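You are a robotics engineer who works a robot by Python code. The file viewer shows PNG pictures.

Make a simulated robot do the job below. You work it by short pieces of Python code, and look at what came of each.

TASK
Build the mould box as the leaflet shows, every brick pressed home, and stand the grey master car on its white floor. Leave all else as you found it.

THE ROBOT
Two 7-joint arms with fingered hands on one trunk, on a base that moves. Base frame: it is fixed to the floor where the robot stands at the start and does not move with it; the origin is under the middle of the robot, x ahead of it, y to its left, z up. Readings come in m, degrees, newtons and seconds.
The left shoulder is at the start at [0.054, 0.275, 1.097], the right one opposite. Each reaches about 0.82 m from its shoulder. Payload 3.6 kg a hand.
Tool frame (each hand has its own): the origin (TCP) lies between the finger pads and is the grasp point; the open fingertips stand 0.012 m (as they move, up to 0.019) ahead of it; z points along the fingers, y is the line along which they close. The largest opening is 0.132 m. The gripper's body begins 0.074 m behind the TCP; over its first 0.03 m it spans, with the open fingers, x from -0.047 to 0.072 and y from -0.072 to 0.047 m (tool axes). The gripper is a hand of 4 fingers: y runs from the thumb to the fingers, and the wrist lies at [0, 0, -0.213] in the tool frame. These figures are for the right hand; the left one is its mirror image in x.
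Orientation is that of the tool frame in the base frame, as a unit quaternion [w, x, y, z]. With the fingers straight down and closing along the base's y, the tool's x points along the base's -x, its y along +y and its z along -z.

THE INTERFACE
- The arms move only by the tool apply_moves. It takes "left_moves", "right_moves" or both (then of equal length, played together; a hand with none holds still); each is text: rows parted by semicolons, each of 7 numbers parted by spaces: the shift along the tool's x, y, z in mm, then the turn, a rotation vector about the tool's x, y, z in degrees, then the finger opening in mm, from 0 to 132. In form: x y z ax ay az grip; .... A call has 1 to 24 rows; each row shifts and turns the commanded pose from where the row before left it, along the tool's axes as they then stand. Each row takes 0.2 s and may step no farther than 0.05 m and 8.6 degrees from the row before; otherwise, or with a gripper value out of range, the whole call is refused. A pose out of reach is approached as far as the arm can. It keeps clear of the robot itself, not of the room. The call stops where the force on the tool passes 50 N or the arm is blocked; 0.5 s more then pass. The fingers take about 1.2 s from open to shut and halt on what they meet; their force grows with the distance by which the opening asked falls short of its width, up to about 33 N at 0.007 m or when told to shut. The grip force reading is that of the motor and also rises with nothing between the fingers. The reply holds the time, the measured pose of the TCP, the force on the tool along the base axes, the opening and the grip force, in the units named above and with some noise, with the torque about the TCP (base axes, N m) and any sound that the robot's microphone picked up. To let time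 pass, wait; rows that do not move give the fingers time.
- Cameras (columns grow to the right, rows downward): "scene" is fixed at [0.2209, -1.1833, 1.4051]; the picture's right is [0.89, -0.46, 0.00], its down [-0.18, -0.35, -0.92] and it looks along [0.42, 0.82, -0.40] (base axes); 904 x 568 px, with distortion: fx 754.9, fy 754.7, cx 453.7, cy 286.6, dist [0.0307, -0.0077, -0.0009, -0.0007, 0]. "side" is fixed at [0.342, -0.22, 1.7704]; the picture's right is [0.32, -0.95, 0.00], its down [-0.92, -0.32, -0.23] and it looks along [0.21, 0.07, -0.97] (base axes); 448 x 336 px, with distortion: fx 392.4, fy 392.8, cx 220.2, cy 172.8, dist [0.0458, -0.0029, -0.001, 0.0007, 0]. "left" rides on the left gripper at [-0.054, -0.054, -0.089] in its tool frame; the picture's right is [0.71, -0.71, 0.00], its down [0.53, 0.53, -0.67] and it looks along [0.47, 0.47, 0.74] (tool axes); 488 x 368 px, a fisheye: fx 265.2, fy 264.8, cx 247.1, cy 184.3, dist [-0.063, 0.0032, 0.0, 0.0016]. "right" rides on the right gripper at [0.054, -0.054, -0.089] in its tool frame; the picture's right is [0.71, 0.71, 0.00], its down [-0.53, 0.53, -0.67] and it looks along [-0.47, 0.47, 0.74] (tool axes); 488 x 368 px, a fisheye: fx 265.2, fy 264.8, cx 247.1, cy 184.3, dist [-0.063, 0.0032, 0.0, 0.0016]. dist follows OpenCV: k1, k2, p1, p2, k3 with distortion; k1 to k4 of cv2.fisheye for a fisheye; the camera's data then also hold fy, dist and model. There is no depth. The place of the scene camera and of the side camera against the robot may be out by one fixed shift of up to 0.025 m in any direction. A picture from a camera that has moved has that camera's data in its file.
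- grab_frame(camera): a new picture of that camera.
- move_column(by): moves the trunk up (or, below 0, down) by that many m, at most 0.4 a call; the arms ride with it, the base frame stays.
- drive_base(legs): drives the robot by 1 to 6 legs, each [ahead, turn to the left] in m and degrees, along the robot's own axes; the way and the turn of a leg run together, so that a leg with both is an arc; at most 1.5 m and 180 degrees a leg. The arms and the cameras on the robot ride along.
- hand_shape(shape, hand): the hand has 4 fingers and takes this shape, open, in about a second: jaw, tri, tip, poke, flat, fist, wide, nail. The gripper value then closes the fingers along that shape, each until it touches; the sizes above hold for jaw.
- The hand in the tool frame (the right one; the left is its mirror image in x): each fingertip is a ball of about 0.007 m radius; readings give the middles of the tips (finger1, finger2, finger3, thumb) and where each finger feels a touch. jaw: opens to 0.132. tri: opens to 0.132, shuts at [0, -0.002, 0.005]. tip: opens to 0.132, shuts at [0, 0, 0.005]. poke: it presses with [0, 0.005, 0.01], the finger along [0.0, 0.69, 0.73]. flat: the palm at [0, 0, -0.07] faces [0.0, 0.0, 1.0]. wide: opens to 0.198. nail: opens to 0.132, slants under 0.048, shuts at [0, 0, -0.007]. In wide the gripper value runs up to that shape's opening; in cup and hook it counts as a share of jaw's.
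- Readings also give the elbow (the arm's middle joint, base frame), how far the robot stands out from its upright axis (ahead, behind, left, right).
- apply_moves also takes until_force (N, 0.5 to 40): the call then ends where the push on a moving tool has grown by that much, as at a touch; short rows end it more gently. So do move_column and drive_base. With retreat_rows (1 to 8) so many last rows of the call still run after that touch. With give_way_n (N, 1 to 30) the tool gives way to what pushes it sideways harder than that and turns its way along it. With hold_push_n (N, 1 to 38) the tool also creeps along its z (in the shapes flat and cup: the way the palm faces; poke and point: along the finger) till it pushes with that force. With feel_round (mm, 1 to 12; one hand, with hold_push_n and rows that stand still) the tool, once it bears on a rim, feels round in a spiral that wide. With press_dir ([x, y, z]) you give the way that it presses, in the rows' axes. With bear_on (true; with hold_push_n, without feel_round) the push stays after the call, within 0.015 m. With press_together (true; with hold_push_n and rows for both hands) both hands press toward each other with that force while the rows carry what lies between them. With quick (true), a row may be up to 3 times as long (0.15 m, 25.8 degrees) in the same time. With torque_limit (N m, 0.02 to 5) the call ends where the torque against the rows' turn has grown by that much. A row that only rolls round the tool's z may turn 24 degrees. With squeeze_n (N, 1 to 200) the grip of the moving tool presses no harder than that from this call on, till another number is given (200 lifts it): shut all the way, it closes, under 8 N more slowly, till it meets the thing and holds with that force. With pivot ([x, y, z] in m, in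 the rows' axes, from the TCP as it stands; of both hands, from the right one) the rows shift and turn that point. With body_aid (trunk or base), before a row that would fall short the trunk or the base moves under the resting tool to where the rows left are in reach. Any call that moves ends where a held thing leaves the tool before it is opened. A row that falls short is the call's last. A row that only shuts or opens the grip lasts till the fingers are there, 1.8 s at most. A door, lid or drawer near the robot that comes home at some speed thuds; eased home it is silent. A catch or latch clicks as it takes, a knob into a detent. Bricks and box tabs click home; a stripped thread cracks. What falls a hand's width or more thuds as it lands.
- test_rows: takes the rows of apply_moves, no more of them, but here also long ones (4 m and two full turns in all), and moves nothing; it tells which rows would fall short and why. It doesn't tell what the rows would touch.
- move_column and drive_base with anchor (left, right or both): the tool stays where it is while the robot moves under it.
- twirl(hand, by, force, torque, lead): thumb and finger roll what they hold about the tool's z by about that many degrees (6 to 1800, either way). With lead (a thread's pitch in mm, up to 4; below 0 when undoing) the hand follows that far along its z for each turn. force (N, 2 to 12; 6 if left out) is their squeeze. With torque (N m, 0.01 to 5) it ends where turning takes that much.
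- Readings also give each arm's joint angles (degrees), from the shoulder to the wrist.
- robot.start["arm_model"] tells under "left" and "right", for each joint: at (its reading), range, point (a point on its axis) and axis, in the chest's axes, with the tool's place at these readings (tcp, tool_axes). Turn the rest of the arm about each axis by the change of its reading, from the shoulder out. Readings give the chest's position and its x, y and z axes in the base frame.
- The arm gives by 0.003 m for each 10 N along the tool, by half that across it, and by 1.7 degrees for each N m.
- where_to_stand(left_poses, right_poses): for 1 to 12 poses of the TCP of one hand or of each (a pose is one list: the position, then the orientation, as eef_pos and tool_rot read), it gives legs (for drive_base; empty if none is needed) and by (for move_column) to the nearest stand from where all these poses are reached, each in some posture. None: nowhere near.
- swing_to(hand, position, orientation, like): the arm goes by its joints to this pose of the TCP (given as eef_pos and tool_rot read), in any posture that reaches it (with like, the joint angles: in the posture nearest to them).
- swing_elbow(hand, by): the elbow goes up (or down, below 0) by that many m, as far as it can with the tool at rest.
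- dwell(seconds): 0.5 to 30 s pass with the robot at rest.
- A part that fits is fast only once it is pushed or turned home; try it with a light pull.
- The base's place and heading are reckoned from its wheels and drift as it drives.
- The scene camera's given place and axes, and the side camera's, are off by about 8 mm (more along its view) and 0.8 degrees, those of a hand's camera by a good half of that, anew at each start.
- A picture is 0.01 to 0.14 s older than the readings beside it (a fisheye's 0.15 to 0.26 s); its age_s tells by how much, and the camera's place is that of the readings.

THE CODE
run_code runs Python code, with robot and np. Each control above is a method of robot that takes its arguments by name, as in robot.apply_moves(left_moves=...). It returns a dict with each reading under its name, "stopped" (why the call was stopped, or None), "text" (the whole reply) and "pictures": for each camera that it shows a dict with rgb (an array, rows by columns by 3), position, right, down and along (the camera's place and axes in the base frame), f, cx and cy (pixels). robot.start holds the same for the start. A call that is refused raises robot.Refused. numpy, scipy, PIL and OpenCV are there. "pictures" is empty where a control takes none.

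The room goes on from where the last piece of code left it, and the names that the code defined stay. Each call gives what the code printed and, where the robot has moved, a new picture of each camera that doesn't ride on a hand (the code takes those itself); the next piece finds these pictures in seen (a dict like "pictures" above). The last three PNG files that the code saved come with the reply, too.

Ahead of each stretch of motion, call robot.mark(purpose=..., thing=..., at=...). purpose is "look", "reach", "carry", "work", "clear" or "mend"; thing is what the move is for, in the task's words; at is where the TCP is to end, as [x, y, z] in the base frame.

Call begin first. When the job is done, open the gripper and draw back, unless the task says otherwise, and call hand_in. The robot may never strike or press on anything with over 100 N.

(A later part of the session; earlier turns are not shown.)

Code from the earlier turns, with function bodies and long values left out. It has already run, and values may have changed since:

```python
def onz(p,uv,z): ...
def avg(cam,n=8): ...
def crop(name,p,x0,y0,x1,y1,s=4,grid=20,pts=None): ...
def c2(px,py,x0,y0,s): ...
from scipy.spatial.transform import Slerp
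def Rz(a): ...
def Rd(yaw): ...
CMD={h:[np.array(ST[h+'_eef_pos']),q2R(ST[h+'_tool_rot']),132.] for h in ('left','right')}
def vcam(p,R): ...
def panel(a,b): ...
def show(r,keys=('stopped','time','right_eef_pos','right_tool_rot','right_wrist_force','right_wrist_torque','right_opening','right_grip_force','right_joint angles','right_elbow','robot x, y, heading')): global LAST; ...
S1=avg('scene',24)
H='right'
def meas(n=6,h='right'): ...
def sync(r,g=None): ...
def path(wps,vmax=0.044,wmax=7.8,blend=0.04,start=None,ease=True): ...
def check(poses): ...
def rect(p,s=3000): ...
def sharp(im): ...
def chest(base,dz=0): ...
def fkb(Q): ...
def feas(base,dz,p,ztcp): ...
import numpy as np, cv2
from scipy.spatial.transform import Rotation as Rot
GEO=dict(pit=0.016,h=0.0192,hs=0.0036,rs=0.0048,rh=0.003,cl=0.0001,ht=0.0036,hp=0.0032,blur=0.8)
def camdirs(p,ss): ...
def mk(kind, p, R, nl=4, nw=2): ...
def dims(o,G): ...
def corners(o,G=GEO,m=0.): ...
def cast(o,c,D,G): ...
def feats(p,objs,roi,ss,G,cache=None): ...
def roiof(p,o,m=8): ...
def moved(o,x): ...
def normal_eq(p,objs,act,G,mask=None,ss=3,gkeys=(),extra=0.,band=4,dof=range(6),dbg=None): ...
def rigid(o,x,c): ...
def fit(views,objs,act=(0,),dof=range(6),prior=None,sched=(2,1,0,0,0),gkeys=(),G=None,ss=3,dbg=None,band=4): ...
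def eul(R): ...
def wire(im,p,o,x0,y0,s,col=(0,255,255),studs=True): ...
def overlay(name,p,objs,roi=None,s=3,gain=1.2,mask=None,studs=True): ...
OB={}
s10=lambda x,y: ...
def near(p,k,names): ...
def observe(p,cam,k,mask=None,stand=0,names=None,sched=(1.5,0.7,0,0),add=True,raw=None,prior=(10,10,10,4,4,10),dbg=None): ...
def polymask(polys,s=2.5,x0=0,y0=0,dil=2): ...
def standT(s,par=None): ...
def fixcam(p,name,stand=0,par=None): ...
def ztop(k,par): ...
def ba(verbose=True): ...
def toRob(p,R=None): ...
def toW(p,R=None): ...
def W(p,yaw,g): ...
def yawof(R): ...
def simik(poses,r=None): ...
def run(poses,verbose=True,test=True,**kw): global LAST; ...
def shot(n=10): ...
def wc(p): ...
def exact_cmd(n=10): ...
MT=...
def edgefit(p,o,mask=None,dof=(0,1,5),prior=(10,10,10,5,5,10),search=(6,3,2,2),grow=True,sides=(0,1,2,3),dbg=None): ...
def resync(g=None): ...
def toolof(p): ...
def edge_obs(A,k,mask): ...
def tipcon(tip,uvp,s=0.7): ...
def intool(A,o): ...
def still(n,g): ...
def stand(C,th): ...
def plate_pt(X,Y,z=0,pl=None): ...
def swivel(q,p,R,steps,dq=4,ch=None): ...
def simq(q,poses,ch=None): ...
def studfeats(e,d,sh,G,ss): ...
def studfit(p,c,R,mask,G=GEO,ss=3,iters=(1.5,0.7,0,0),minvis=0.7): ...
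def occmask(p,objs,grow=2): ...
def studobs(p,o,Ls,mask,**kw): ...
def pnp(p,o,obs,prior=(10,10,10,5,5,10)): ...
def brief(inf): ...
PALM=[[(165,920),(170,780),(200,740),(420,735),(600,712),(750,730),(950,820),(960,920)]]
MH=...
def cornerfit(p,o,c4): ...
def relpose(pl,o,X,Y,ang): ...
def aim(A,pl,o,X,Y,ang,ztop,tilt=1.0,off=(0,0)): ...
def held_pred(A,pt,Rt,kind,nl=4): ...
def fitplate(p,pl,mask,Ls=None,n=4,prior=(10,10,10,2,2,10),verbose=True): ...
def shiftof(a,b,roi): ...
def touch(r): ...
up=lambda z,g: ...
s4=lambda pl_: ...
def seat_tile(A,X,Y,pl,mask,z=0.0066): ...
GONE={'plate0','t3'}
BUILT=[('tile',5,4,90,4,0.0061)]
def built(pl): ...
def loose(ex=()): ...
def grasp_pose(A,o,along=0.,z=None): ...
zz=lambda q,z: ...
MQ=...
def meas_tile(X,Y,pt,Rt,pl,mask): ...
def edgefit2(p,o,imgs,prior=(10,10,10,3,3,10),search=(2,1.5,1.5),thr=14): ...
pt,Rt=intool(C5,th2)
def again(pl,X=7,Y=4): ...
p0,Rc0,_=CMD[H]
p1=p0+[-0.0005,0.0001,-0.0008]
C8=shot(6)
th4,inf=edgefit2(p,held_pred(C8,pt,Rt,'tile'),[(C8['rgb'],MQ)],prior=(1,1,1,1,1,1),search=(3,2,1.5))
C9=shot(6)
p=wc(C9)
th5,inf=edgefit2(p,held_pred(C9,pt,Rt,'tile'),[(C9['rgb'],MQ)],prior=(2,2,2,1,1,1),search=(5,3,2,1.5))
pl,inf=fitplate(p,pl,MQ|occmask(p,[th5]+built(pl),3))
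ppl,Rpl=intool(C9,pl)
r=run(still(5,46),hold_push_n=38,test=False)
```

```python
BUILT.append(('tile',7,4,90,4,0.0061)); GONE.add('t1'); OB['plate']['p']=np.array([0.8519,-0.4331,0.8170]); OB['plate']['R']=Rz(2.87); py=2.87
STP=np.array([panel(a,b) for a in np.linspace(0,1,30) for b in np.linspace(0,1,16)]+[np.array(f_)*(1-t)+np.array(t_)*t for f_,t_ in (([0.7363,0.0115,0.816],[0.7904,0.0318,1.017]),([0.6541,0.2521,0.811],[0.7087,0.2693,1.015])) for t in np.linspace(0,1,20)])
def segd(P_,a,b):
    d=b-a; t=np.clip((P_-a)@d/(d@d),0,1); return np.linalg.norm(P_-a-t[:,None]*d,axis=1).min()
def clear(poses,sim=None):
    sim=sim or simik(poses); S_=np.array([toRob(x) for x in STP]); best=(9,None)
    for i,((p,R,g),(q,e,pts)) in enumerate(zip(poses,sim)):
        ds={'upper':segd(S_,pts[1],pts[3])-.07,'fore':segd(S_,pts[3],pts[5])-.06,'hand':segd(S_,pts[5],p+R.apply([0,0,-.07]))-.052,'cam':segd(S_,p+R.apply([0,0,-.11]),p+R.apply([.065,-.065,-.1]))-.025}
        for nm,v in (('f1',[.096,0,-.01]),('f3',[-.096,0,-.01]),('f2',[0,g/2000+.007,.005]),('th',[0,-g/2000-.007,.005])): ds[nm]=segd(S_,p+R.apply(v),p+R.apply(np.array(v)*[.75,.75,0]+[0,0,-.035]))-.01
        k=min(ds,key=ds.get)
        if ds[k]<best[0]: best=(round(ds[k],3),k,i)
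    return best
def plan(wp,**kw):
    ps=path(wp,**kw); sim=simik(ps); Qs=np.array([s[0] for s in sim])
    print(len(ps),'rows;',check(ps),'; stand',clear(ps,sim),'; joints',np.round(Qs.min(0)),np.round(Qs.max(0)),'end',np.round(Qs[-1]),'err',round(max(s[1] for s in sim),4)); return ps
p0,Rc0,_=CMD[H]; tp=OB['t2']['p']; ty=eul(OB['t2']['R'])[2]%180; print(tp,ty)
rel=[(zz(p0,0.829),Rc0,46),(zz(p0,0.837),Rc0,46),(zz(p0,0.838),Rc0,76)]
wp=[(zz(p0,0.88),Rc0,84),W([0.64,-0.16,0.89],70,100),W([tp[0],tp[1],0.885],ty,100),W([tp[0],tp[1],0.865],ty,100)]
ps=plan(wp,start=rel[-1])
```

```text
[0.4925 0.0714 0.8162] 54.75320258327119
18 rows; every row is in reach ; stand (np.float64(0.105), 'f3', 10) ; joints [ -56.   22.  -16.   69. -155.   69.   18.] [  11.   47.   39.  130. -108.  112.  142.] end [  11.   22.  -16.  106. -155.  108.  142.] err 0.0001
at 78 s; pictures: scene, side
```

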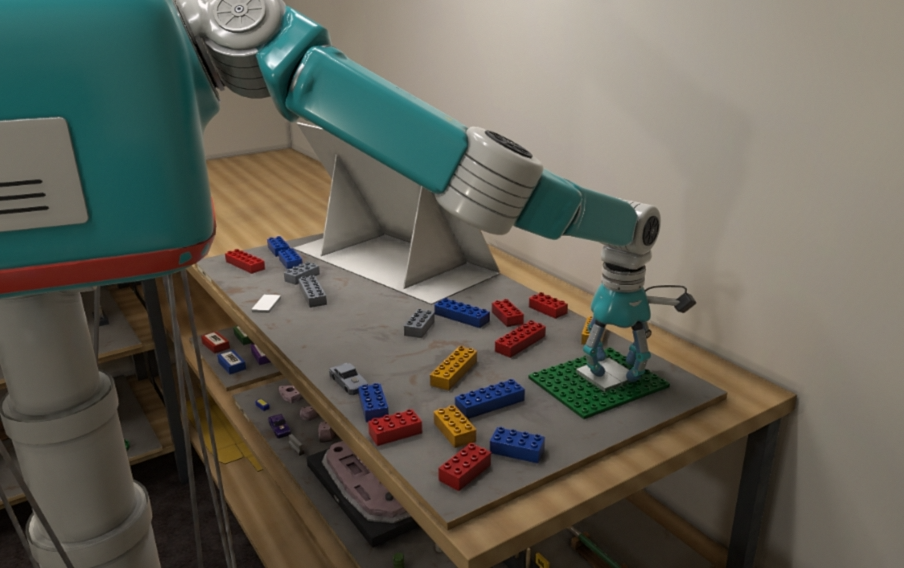

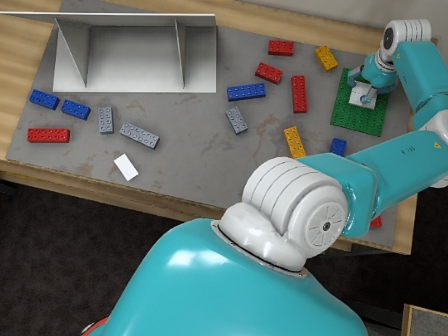

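```python
wp=[(zz(p0,0.88),Rc0,80),W([0.64,-0.16,0.888],70,80),W([tp[0],tp[1],0.882],ty,80),W([tp[0],tp[1],0.858],ty,80)]
rel[-1]=(rel[-1][0],Rc0,80)
ps=path(wp,start=rel[-1]); print(check(rel+ps+[W([tp[0],tp[1],0.822],ty,80)]))
robot.mark(purpose='clear',thing='white floor tile',at=[float(v) for v in zz(p0,0.84)])
r=run(rel,verbose=False)
robot.mark(purpose='reach',thing='white floor tile',at=[float(v) for v in wp[-1][0]])
r=run(ps)
M80=polymask(PALM+[[(145,390),(170,305),(215,280),(260,285),(310,245),(350,208),(400,205),(428,235),(420,280),(345,355),(275,395),(340,665),(385,560),(410,500),(445,475),(490,490),(490,540),(440,650),(435,745),(190,745),(155,600)],[(678,510),(700,480),(745,485),(790,570),(838,380),(785,330),(715,320),(698,270),(720,230),(820,220),(885,280),(930,282),(992,390),(975,520),(945,715),(920,790),(730,735),(725,640),(705,580)]],dil=1)
E1=shot(); p=wc(E1)
o,inf=edgefit(p,OB['t2'],M80,dof=(0,1,5),search=(9,4,2)); o,inf=edgefit(p,o,M80,dof=(0,1,2,5),search=(2,2),grow=False); print(o['p'],eul(o['R']),brief(inf))
overlay('a.png',p,loose(['t2'])+[o],None,2.5,studs=False,mask=M80)
```

```text
every row is in reach
{'stopped': None, 'time': 83.4, 'right_eef_pos': [0.4952, 0.0751, 0.8594], 'right_tool_rot': [-0.001, -0.465, 0.885, -0.001], 'right_wrist_force': [-0.6, -0.4, -0.1], 'right_wrist_torque': [0.05, 0.02, -0.03], 'right_opening': 0.0804, 'right_grip_force': 0.0, 'right_joint angles': [14.1, 30.8, -26.2, 106.5, -145.2, 102.8, 152.1], 'right_elbow': [0.6131, -0.1885, 1.0348], 'robot x, y, heading': [0.1719, -0.2509, 81.8]}
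["right joints allow a turn about the tool's z of: [30.0, -360.0]", 'stops so far: 1']
[0.4945 0.0694 0.8177] [ 0.      0.     54.6276] {'tot': array([ 0.09, -0.76,  1.47,  0.  ,  0.  ,  0.  ,  0.  ]), 'n': [29, 53, 22, 61], 'rms': np.float64(0.05), 'sd': array([0.04, 0.09, 0.16, 0.1 ])}
at 83 s; pictures: scene, side, a.png
```

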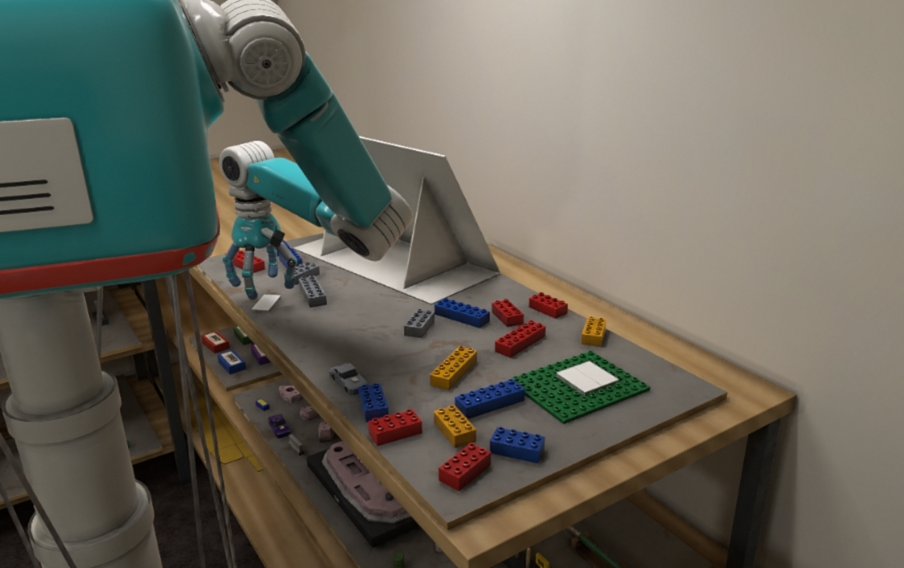

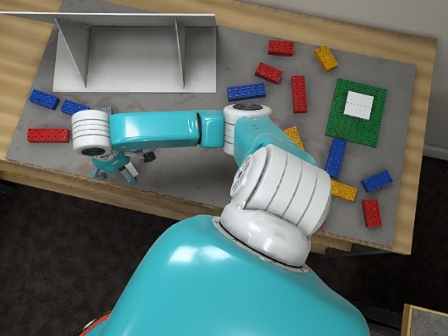

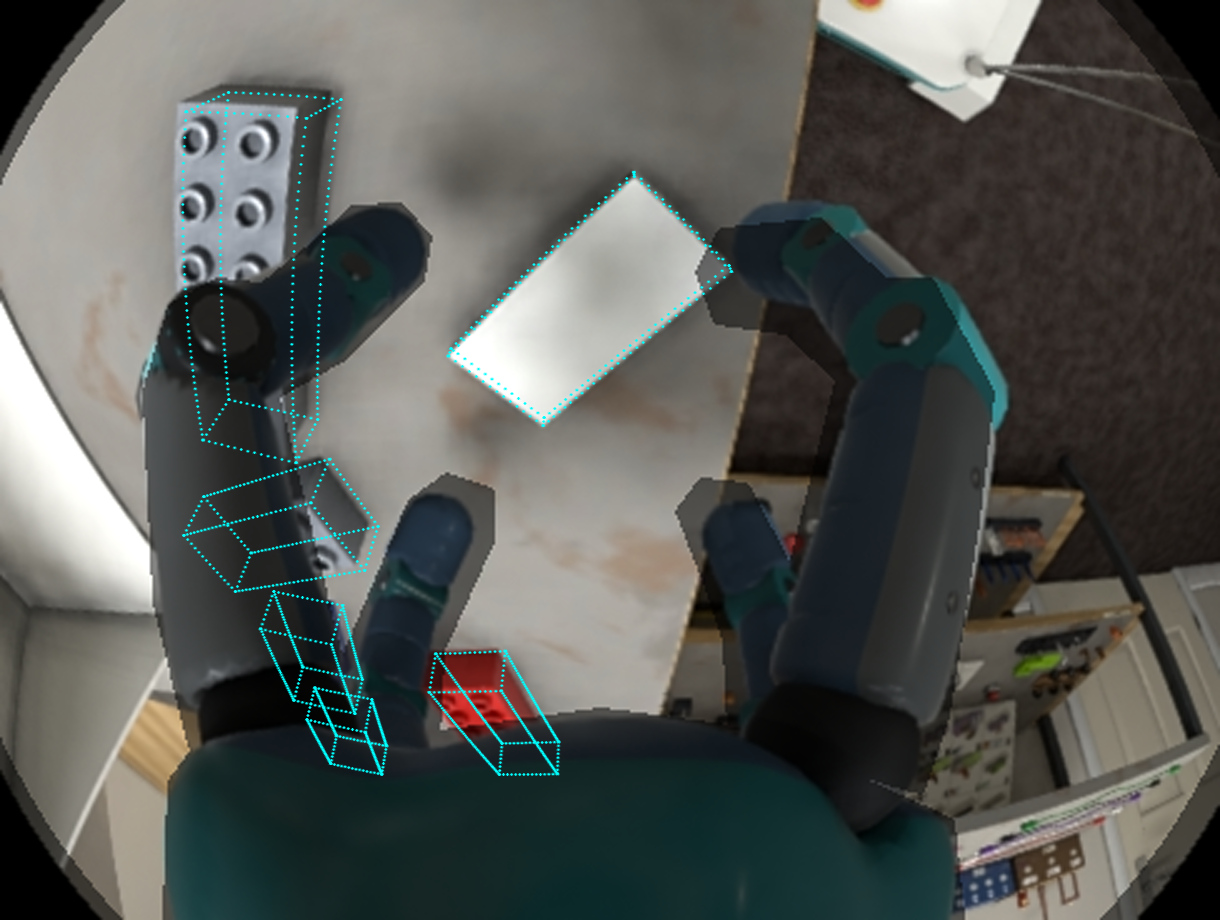

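```python
S4=avg('scene',12); D4=avg('side',12); Sc=fixcam(S4,'scene'); Dc=fixcam(D4,'side')
print('b6b shift',shiftof(S1['rgb'],S4['rgb'],(455,378,505,415)))
pl=dict(OB['plate']); c=onz(Dc,[(342.5,68),(393,79),(380,146),(324,135)],0.817); 
crop('a.png',D4,300,55,410,190,8,grid=10)
pl['p']=np.array([0.823,-0.432,0.8154])
def fit_fixed(pl,extra=()):
    os_=[pl]+built(pl); n=len(os_); os_=os_+[OB[k] for k in extra]
    os_,inf=fit([(Sc,None),(Dc,None)],os_,act=tuple(range(n)),dof=(0,1,5),sched=(4,3,2,1,0,0)); print(os_[0]['p'],eul(os_[0]['R']),brief(inf)); return os_[0]
pl=fit_fixed(pl,['b6b'])
overlay('b.png',Sc,[pl,OB['b6b']],(440,320,680,450),5,studs=False)
```

```text
b6b shift (array([-0.01,  0.02], dtype=float32), 0.996)
[ 0.8192 -0.4253  0.8154] [0.     0.     4.0639] {'sd': array([0.07, 0.07, 0.  , 0.  , 0.  , 0.06]), 'last': array([-0.01,  0.21,  0.  ,  0.  ,  0.  , -0.02]), 'tot': array([-3.83,  6.75,  0.  ,  0.  ,  0.  ,  1.19]), 'err': [14.0, 14.3]}
at 83 s; pictures: a.png, b.png
```

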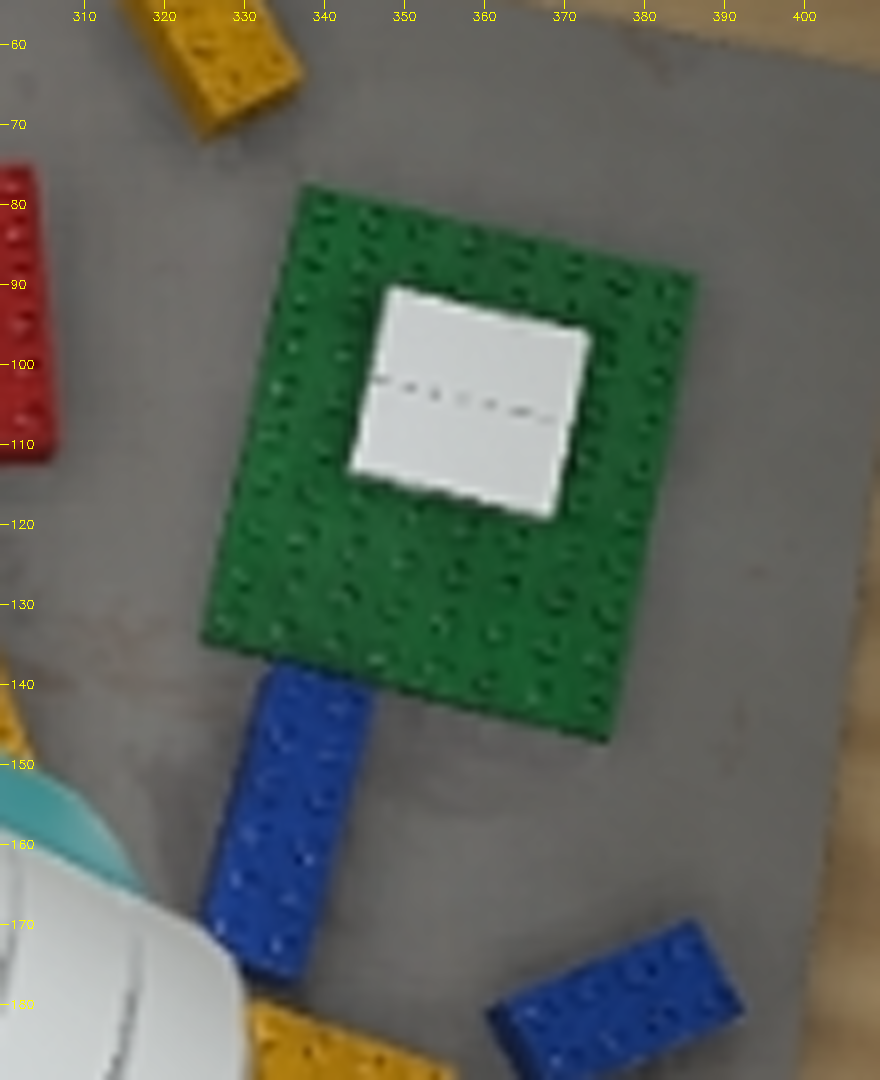

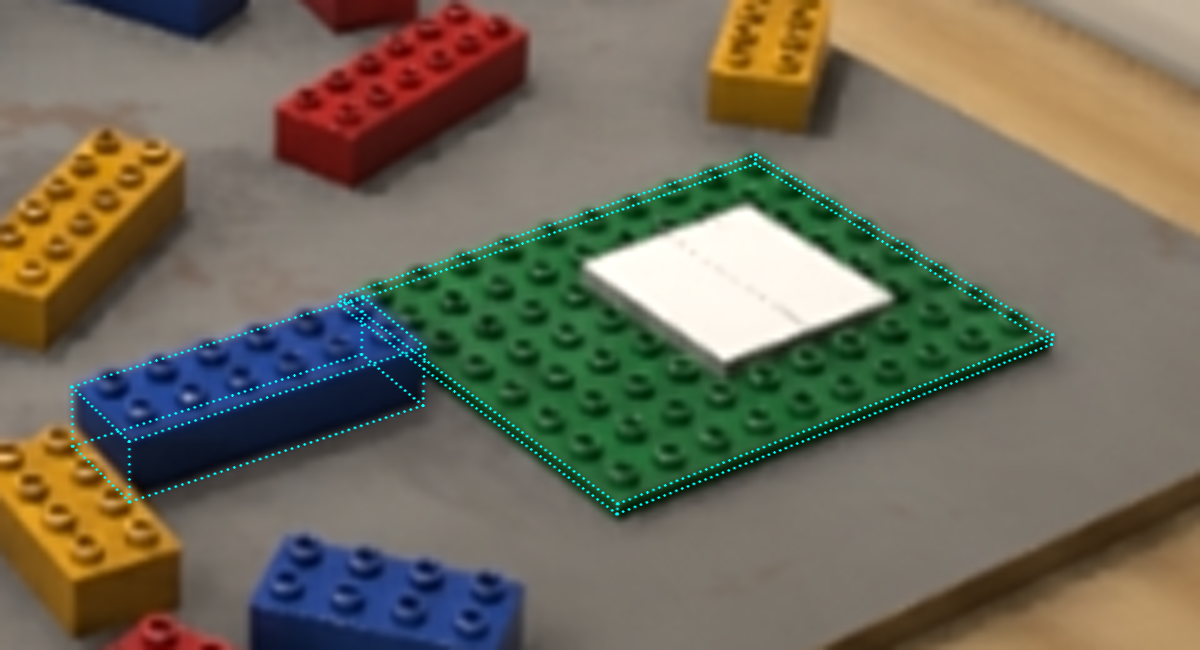

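```python
OB['plate']['p']=np.array([0.8192+0.0015,-0.4253-0.0007,0.8170]); OB['plate']['R']=Rz(3.7); py=3.7
g,Rg=grasp_pose(E1,o); print(g,yawof(Rg))
ps=path([(zz(g,0.845),Rg,80),(zz(g,0.8265),Rg,80)],vmax=0.012,blend=0.006)
robot.mark(purpose='reach',thing='white floor tile',at=[float(v) for v in zz(g,0.825)])
r=run(ps,verbose=False); print(r['right_wrist_force'],touch(r))
r=run(still(4,80),hold_push_n=3,test=False,verbose=False); print(r.get('right_mean force'),touch(r),r['right_fingertips']); resync(); print(CMD[H][0])
```

```text
[0.4975 0.0723 0.817 ] 55.491569054616384
[-0.2, -0.5, -0.2] []
[0.4, -0.4, 1.8] ['right_touch: [[0.0477, 0.0001, 0.0131], -, [-0.0482, -0.0001, 0.0126], -]'] [[0.0461, 0.0003, 0.0043], [-0.0002, 0.0481, 0.0043], [-0.0468, -0.0006, 0.0055], [0.0001, -0.0471, 0.0057]]
[0.4976 0.0722 0.8233]
at 86 s; pictures: scene, side
```

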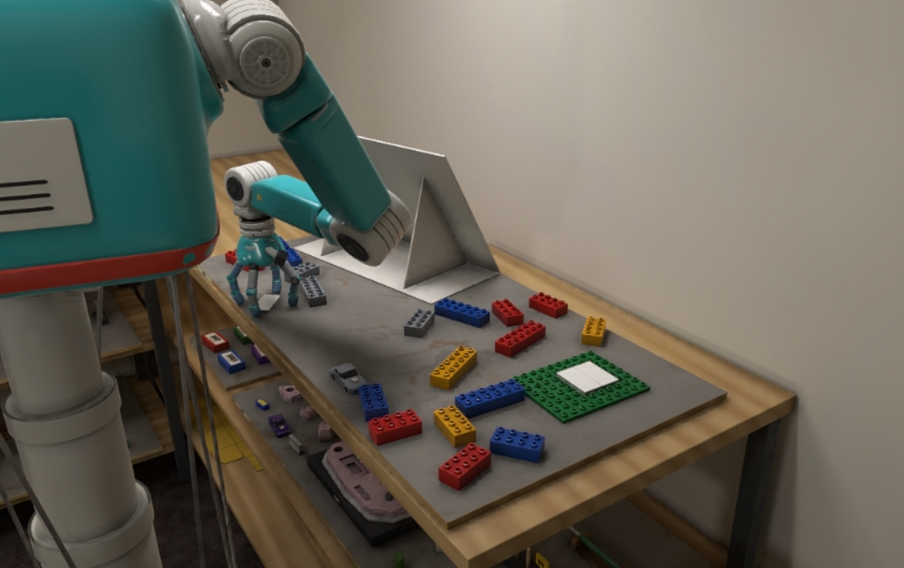

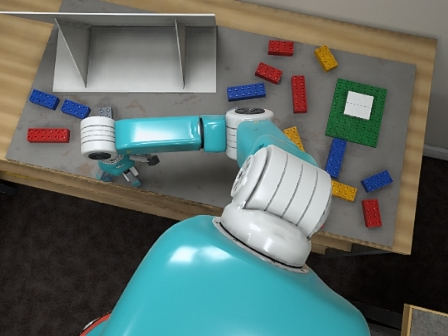

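```python
r=run(still(3,52),hold_push_n=3,squeeze_n=6,test=False,verbose=False); print(r['right_fingertips'],touch(r)); resync(); print(CMD[H][0])
p0,Rc0,_=CMD[H]
robot.mark(purpose='carry',thing='white floor tile',at=[float(v) for v in toRob(plate_pt(3,4,0.025))])
r=run([(p0+[0,0,z],Rc0,g_) for z,g_ in ((0.004,52),(0.010,52),(0.018,52),(0.026,46),(0.031,46))]); print(r['right_fingertips'],touch(r))
E2=shot(); p=wc(E2)
th,inf=edgefit2(p,held_pred(E2,np.array([-0.0009,0.0003,0.0136]),Rt,'tile'),[(E2['rgb'],MQ)],prior=(1,1,0.5,1,1,2),search=(5,3,2,1.5)); print(brief(inf),intool(E2,th)[0])
overlay('a.png',p,[th],(60,0,420,260),4)
```

```text
[[0.0358, -0.0004, 0.0064], [0.0006, 0.0333, 0.0054], [-0.0365, 0.0005, 0.006], [-0.0004, -0.0324, 0.0065]] ['right_touch: [[0.032, -0.0007, 0.0078], -, [-0.0329, 0.0001, 0.0093], -]']
[0.4978 0.0719 0.824 ]
{'stopped': None, 'time': 88.8, 'right_eef_pos': [0.4975, 0.0728, 0.8549], 'right_tool_rot': [-0.002, -0.465, 0.885, -0.002], 'right_wrist_force': [0.5, -0.9, 0.6], 'right_wrist_torque': [-0.01, 0.01, 0.0], 'right_opening': 0.045, 'right_grip_force': 0.0, 'right_joint angles': [13.7, 31.1, -26.2, 106.0, -145.3, 102.0, 151.7], 'right_elbow': [0.6169, -0.192, 1.0323], 'robot x, y, heading': [0.1719, -0.251, 81.8]}
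["right joints allow a turn about the tool's z of: [40.0, -360.0]", 'stops so far: 1']
[[0.0293, -0.0003, 0.0046], [-0.0005, 0.0278, 0.005], [-0.0278, -0.0002, 0.0051], [0.0006, -0.0294, 0.005]] []
{'tot': array([ 0.08, -3.09, -0.64, -0.95,  0.66,  0.38]), 'n': [[6, 0, 0, 16]], 'rms': np.float64(0.47), 'sd': array([0.29, 0.5 , 0.47, 0.89, 0.93, 0.97])} [ 0.0016 -0.0016  0.0143]
at 89 s; pictures: scene, side, a.png
```

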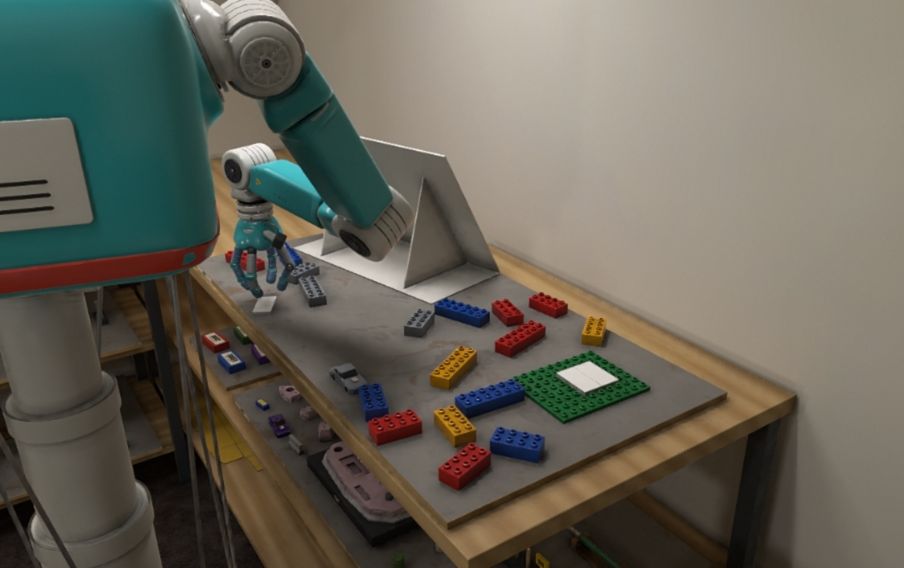

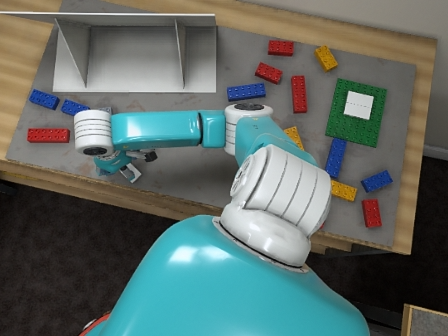

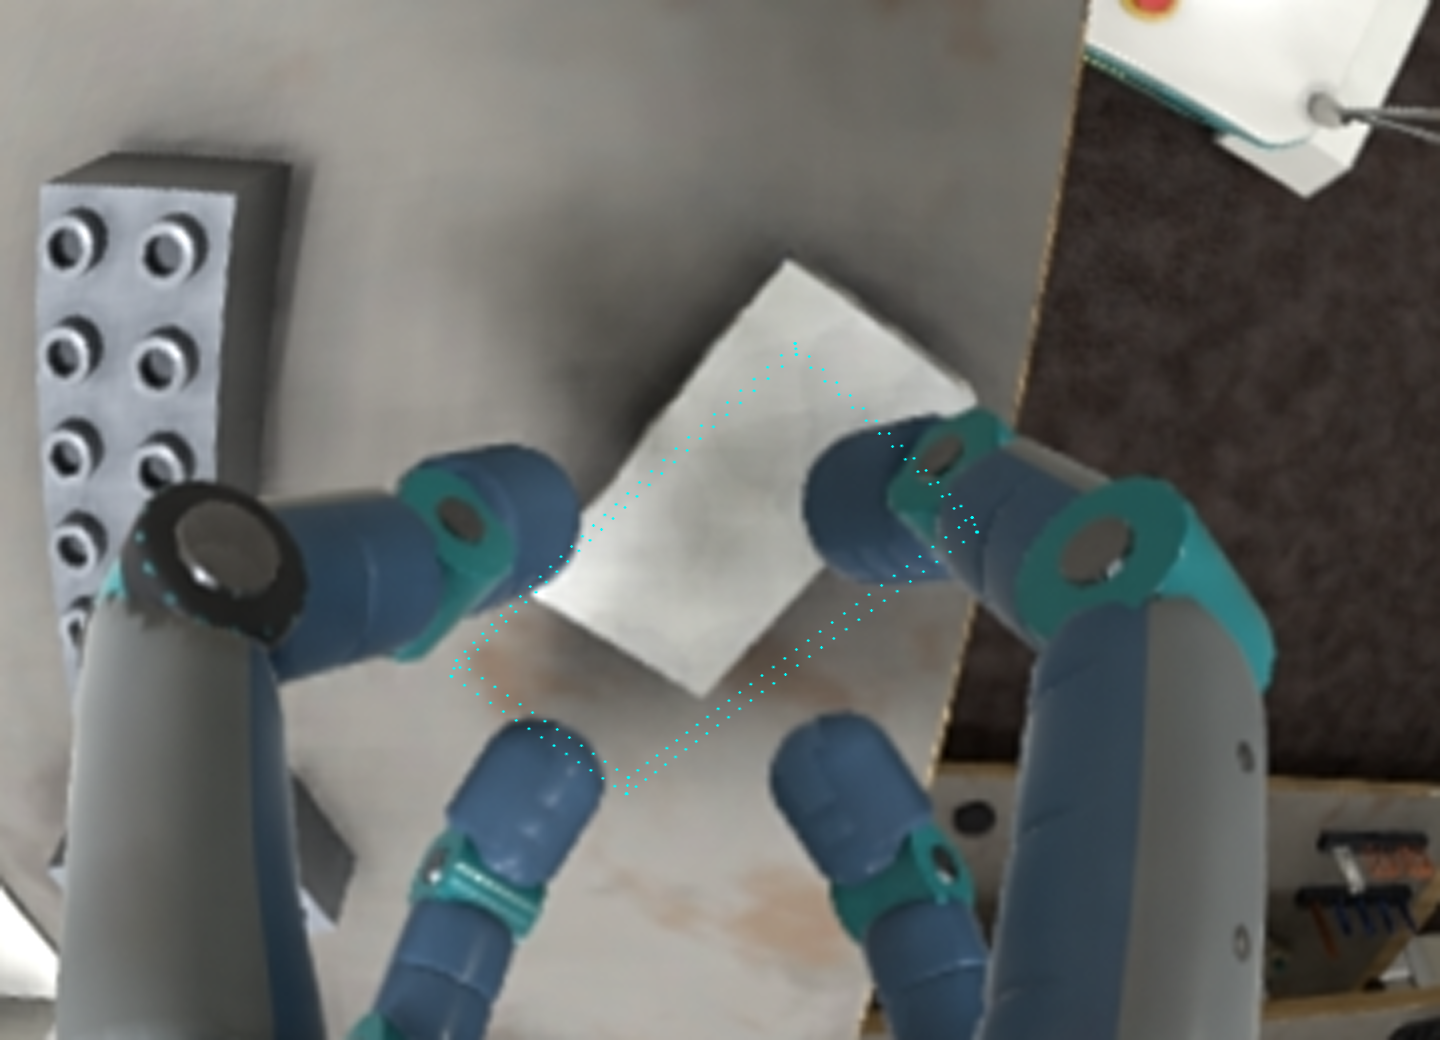

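```python
c4=np.array([c2(*a,60,0,4) for a in ((787,260),(978,395),(702,697),(532,593))])
t0=cornerfit(p,OB['t2'],c4); t0['R']=Rz(eul(t0['R'])[2]); print(t0['p'])
MQ2=cv2.dilate(MQ.astype(np.uint8),np.ones((13,13),np.uint8))>0
o,inf=edgefit(p,t0,MQ2,dof=(0,1,2,5),search=(4,2,2),grow=False); print(o['p'],eul(o['R']),brief(inf)); OB['t2']=o
# offset of this stand near here, from the grey brick
g6,inf=fit([(wc(E1),M80)],[OB['g6']],dof=(0,1,5),sched=(3,2,1,0,0)); g6=g6[0]; print(g6['p']-OB['g6']['p'],brief(inf))
def boxd(pt_,o):
    a,b,_=dims(o,GEO); l=np.abs(o['R'].inv().apply(np.r_[pt_[:2],o['p'][2]]-o['p'])[:2])-[a,b]
    return np.linalg.norm(np.maximum(l,0))+min(l.max(),0)
def fingerclear(c,yaw,ex=(),g=44,side=(0.096,0.093),objs=None):
    R=Rd(yaw); out={}
    for nm,v in (('f1',[side[0],0,0]),('f3',[-side[1],0,0]),('f1b',[side[0]-.012,0,0]),('f3b',[-side[1]+.012,0,0]),('f2',[0,g/2000+.007,0]),('th',[0,-g/2000-.007,0])):
        ds={k:boxd(np.array(c)+R.apply(v),o)-0.009 for k,o in (objs or OB).items() if k not in GONE and k not in ex}
        k=min(ds,key=ds.get); out[nm]=(k,round(ds[k]*1e3,1))
    return out
ty=eul(o['R'])[2]%180
for al in (0,0.004,0.008): print(al,fingerclear(o['p']+Rd(ty).apply([al,0,0]),ty,['t2']))
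```

```text
[0.4899 0.0646 0.8179]
[0.4901 0.0639 0.82  ] [ 0.    0.   64.27] {'tot': array([ 0.2 , -0.72,  2.14,  0.  ,  0.  ,  0.47,  0.  ]), 'n': [29, 29, 22, 43], 'rms': np.float64(0.28), 'sd': array([0.05, 0.1 , 0.22, 0.14])}
[ 0.0028 -0.0023  0.    ] {'sd': array([0.04, 0.02, 0.  , 0.  , 0.  , 0.07]), 'last': array([0.  , 0.02, 0.  , 0.  , 0.  , 0.04]), 'tot': array([ 2.77, -2.29,  0.  ,  0.  ,  0.  , -0.29]), 'err': [16.4]}
0 {'f1': ('g6', np.float64(109.1)), 'f3': ('g4b', np.float64(16.7)), 'f1b': ('g6', np.float64(100.3)), 'f3b': ('g4b', np.float64(26.1)), 'f2': ('g6', np.float64(89.4)), 'th': ('g6', np.float64(34.6))}
0.004 {'f1': ('g6', np.float64(112.1)), 'f3': ('g4b', np.float64(19.8)), 'f1b': ('g6', np.float64(103.2)), 'f3b': ('g4b', np.float64(29.3)), 'f2': ('g6', np.float64(90.7)), 'th': ('g6', np.float64(36.0))}
0.008 {'f1': ('g6', np.float64(115.2)), 'f3': ('g4b', np.float64(23.0)), 'f1b': ('g6', np.float64(106.1)), 'f3b': ('g4b', np.float64(32.4)), 'f2': ('g6', np.float64(92.0)), 'th': ('g6', np.float64(37.3))}
at 89 s; pictures: none, as the robot has not moved
```

```python
robot.mark(purpose='mend',thing='white floor tile',at=[float(v) for v in toRob(zz(o['p'],0.812))])
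r=robot.hand_shape(shape='nail',hand='right'); LAST=r; resync(132); print(r['right_fingertips'])
E3=shot(); p=wc(E3)
o,inf=edgefit(p,OB['t2'],MT,dof=(0,1,2,5),search=(5,3,2,2),grow=False); print(o['p'],eul(o['R']),brief(inf))
g,Rg=grasp_pose(E3,o); print(g,yawof(Rg))
overlay('a.png',p,[o],(60,0,420,260),3,mask=MT)
```

```text
[[0.0907, -0.0004, -0.0042], [-0.0004, 0.0711, 0.0064], [-0.0901, 0.0004, -0.0037], [0.0, -0.0714, 0.0065]]
[0.4893 0.0643 0.8161] [ 0.      0.     65.1574] {'tot': array([-0.79,  0.4 , -3.92,  0.  ,  0.  ,  0.89,  0.  ]), 'n': [29, 61, 29, 61], 'rms': np.float64(0.07), 'sd': array([0.04, 0.08, 0.15, 0.09])}
[0.4931 0.0657 0.8168] 66.00753389959155
at 90 s; pictures: scene, side, a.png
```

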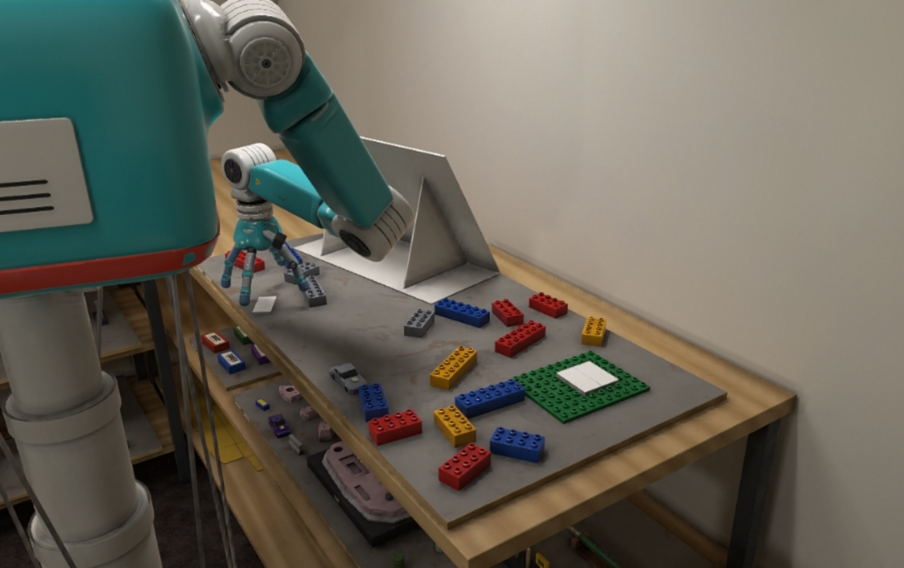

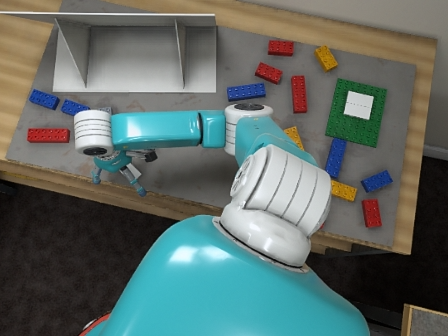

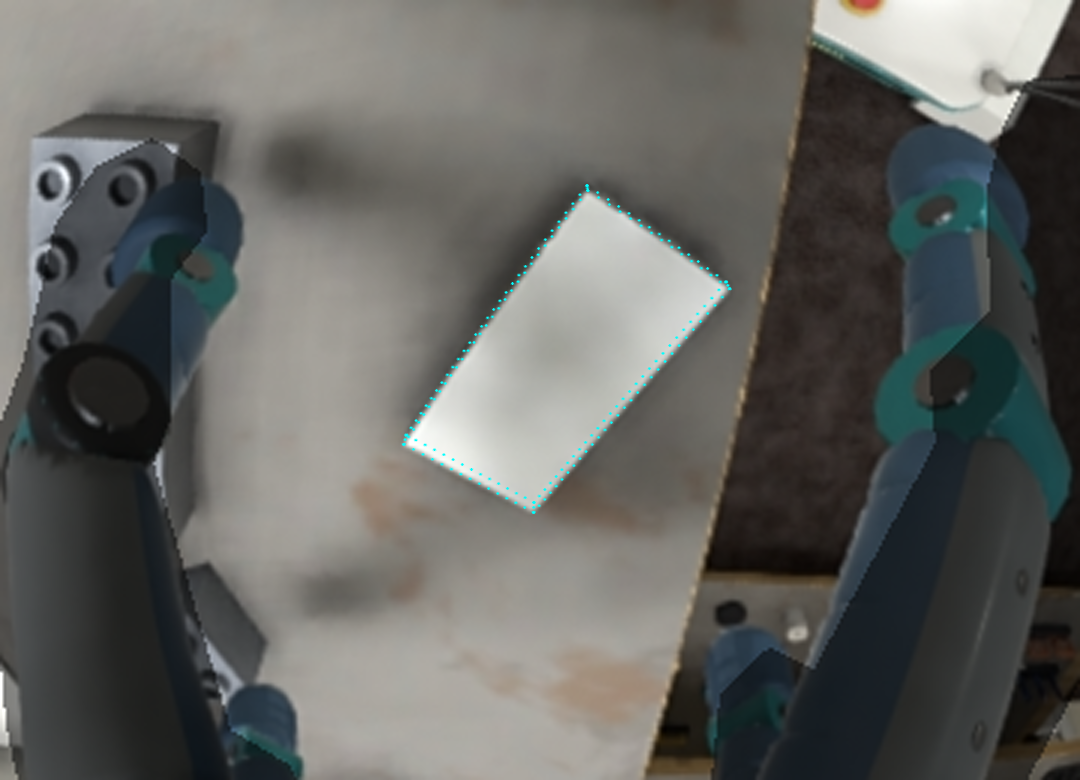

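```python
p0,Rc0,_=CMD[H]; sl=Slerp([0,1],Rot.concatenate([Rc0,Rg]))
ps=[(p0*(1-t)+zz(g,0.846)*t,sl(t),42) for t in (0.3,0.7,1.0)]+[(zz(g,z),Rg,42) for z in (0.842,0.834,0.825,0.818,0.8135)]
r=run(ps,verbose=False); print(r['right_opening'],touch(r),r['right_wrist_force'])
r=run(still(6,42),hold_push_n=3,test=False,verbose=False); print(r.get('right_mean force'),touch(r)); resync(); print(CMD[H][0])
if touch(r):
    r=run(still(3,0),hold_push_n=3,squeeze_n=6,test=False,verbose=False); print(r['right_opening'],r['right_fingertips'],touch(r)); resync()
    p0,Rc0,_=CMD[H]
    robot.mark(purpose='carry',thing='white floor tile',at=[float(v) for v in toRob(plate_pt(3,4,0.015))])
    r=run([(p0+[0,0,z],Rc0,0) for z in (0.006,0.014,0.022,0.032,0.042)]); print(r['right_fingertips'],touch(r))
    E4=shot(); crop('a.png',E4,60,0,420,260,3,grid=0)
```

```text
0.0466 [] [-0.2, -0.3, 0.0]
[0.77, -0.32, 2.46] ['right_touch: [-, [-0.0012, 0.0232, -0.0012], -, [-0.0007, -0.0262, -0.0004]]']
[0.4933 0.0651 0.8094]
0.0301 [[0.0915, 0.0002, -0.0054], [0.0002, 0.0202, -0.0077], [-0.0945, 0.0, -0.008], [0.0001, -0.0216, -0.0081]] ['right_touch: [-, [-0.0002, 0.0151, -0.0068], [-0.0936, -0.0003, -0.0014], [-0.0005, -0.017, -0.0069]]']
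{'stopped': None, 'time': 96.1, 'right_eef_pos': [0.4929, 0.0663, 0.8522], 'right_tool_rot': [0.0, -0.545, 0.839, -0.003], 'right_wrist_force': [-0.3, 0.0, 0.2], 'right_wrist_torque': [0.04, 0.01, 0.01], 'right_opening': 0.0264, 'right_grip_force': 6.7, 'right_joint angles': [13.9, 33.2, -29.1, 107.3, -143.7, 100.6, 144.3], 'right_elbow': [0.6254, -0.1924, 1.0371], 'robot x, y, heading': [0.1719, -0.251, 81.8]}
["right joints allow a turn about the tool's z of: [40.0, -350.0]", 'stops so far: 1']
[[0.0839, 0.0004, -0.0001], [-0.0002, 0.0191, -0.0068], [-0.0782, -0.0001, 0.0028], [0.0003, -0.02, -0.0067]] ['right_touch: [-, [0.0001, 0.0149, -0.0011], -, [0.0004, -0.0162, -0.0012]]']
at 96 s; pictures: scene, side, a.png
```

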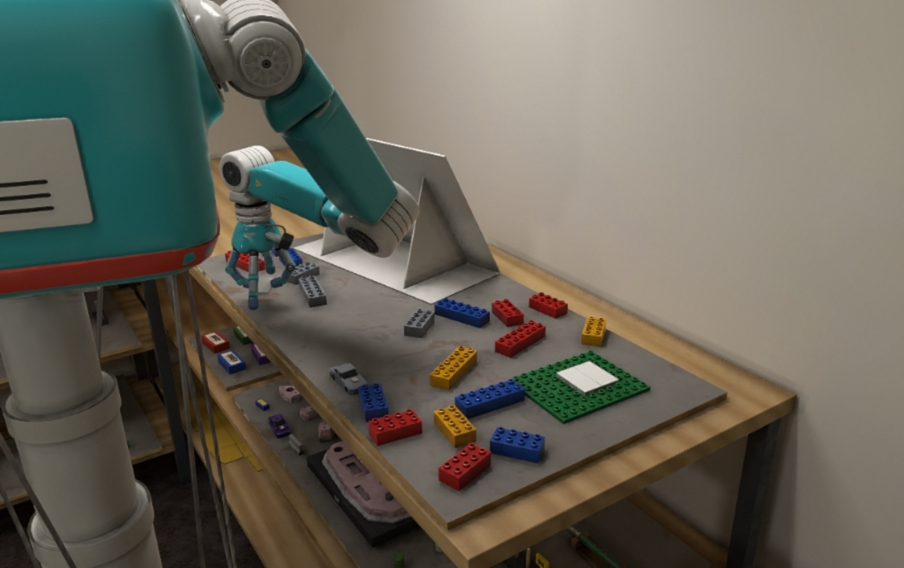

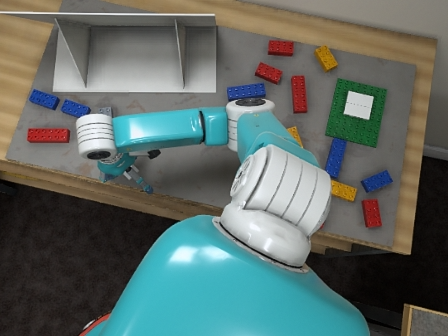

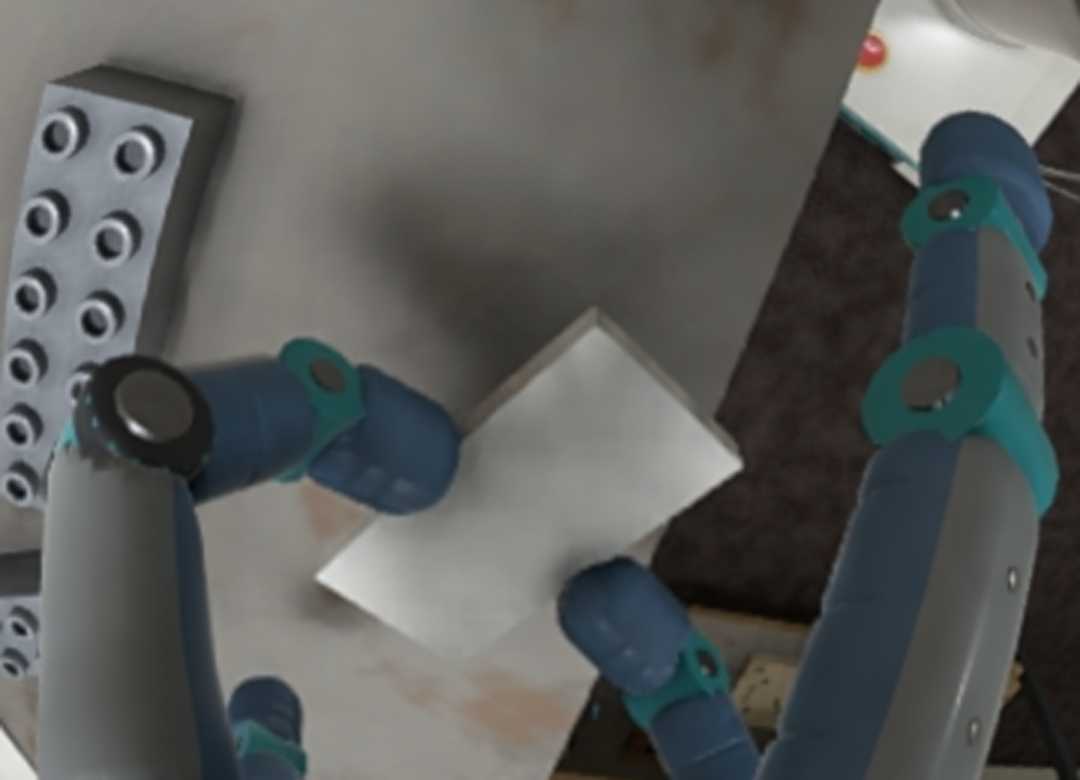

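```python
p0,Rc0,_=CMD[H]; t_=plate_pt(3,4,0.0165)
wp=[(p0+[0.025,-0.03,0.025],Rc0,0),W([0.66,-0.19,0.882],80,0),W(t_+[-0.012,0.02,0.04],py+90,0),W(t_,py+90,0)]
ps=plan(wp,vmax=0.038,blend=0.03); print(np.array([p_ for p_,R,g_ in ps])[-6:])
r=run(ps+[ps[-1]]); print(r['right_fingertips'],touch(r))
MH=MH|polymask([[(890,130),(940,85),(1000,95),(1050,200),(1060,420),(990,600),(900,500)]])
E5=shot(); p=wc(E5)
th,inf=edgefit2(p,held_pred(E5,np.array([0.0,-0.0007,-0.0011]),Rt,'tile'),[(E5['rgb'],MH),(E4['rgb'],MH)],prior=(3,3,1,2,2,3),search=(6,4,2,1.5)); pt,Rt=intool(E5,th); print(brief(inf),pt)
pl,inf=fitplate(p,OB['plate'],MH|occmask(p,[th]+built(OB['plate']),4)); print(relpose(pl,th,3,4,90))
overlay('a.png',p,[th,pl]+built(pl),(60,0,420,260),4,mask=MH)
```

```text
18 rows; every row is in reach ; stand (np.float64(0.112), 'f3', 6) ; joints [ -63.   34.  -28.   94. -143.   60.   31.] [  13.   66.   36.  130. -115.  102.  144.] end [ -60.   36.   34.   94. -115.   66.   31.] err 0.0002
[[ 0.7331 -0.3058  0.8773]
 [ 0.7511 -0.3382  0.876 ]
 [ 0.769  -0.3707  0.8747]
 [ 0.7851 -0.3995  0.8663]
 [ 0.7951 -0.4163  0.8438]
 [ 0.7983 -0.4214  0.8335]]
{'stopped': None, 'time': 100.7, 'right_eef_pos': [0.7986, -0.4217, 0.8334], 'right_tool_rot': [0.001, 0.734, -0.679, 0.002], 'right_wrist_force': [-0.1, -0.1, 0.7], 'right_wrist_torque': [0.01, 0.01, -0.04], 'right_opening': 0.0264, 'right_grip_force': 5.7, 'right_joint angles': [-58.0, 33.3, 36.9, 94.2, -117.7, 68.8, 29.3], 'right_elbow': [0.5648, -0.5439, 1.1639], 'robot x, y, heading': [0.1719, -0.251, 81.8]}
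["right joints allow a turn about the tool's z of: [180.0, -210.0]", 'stops so far: 1']
[[0.0754, -0.0006, 0.0043], [-0.0002, 0.0191, -0.0068], [-0.0747, -0.0001, 0.0042], [0.0003, -0.02, -0.0067]] ['right_touch: [-, [0.0006, 0.0148, -0.0008], -, [-0.0006, -0.0162, -0.001]]']
{'tot': array([ 0.42,  0.66,  0.76, -0.52, -0.73, -0.3 ]), 'n': [[42, 63, 42, 59], [27, 30, 42, 57]], 'rms': np.float64(0.26), 'sd': array([0.09, 0.07, 0.16, 0.16, 0.2 , 0.09])} [-0.0006 -0.0012 -0.0019]
plate [ 0.8214 -0.4272  0.8164] [-0.189  -0.1736  3.6709] {'tot': array([ 0.  , -0.03, -0.08, -0.08, -0.1 ,  0.01]), 'n': 25, 'med': np.float64(0.26), 'sd': array([0.03, 0.03, 0.05, 0.07, 0.05, 0.03])}
(array([ 1.666 ,  2.1502, 18.5479]), array([-0.4494, -0.7727, -0.6268]))
at 101 s; pictures: scene, side, a.png
```

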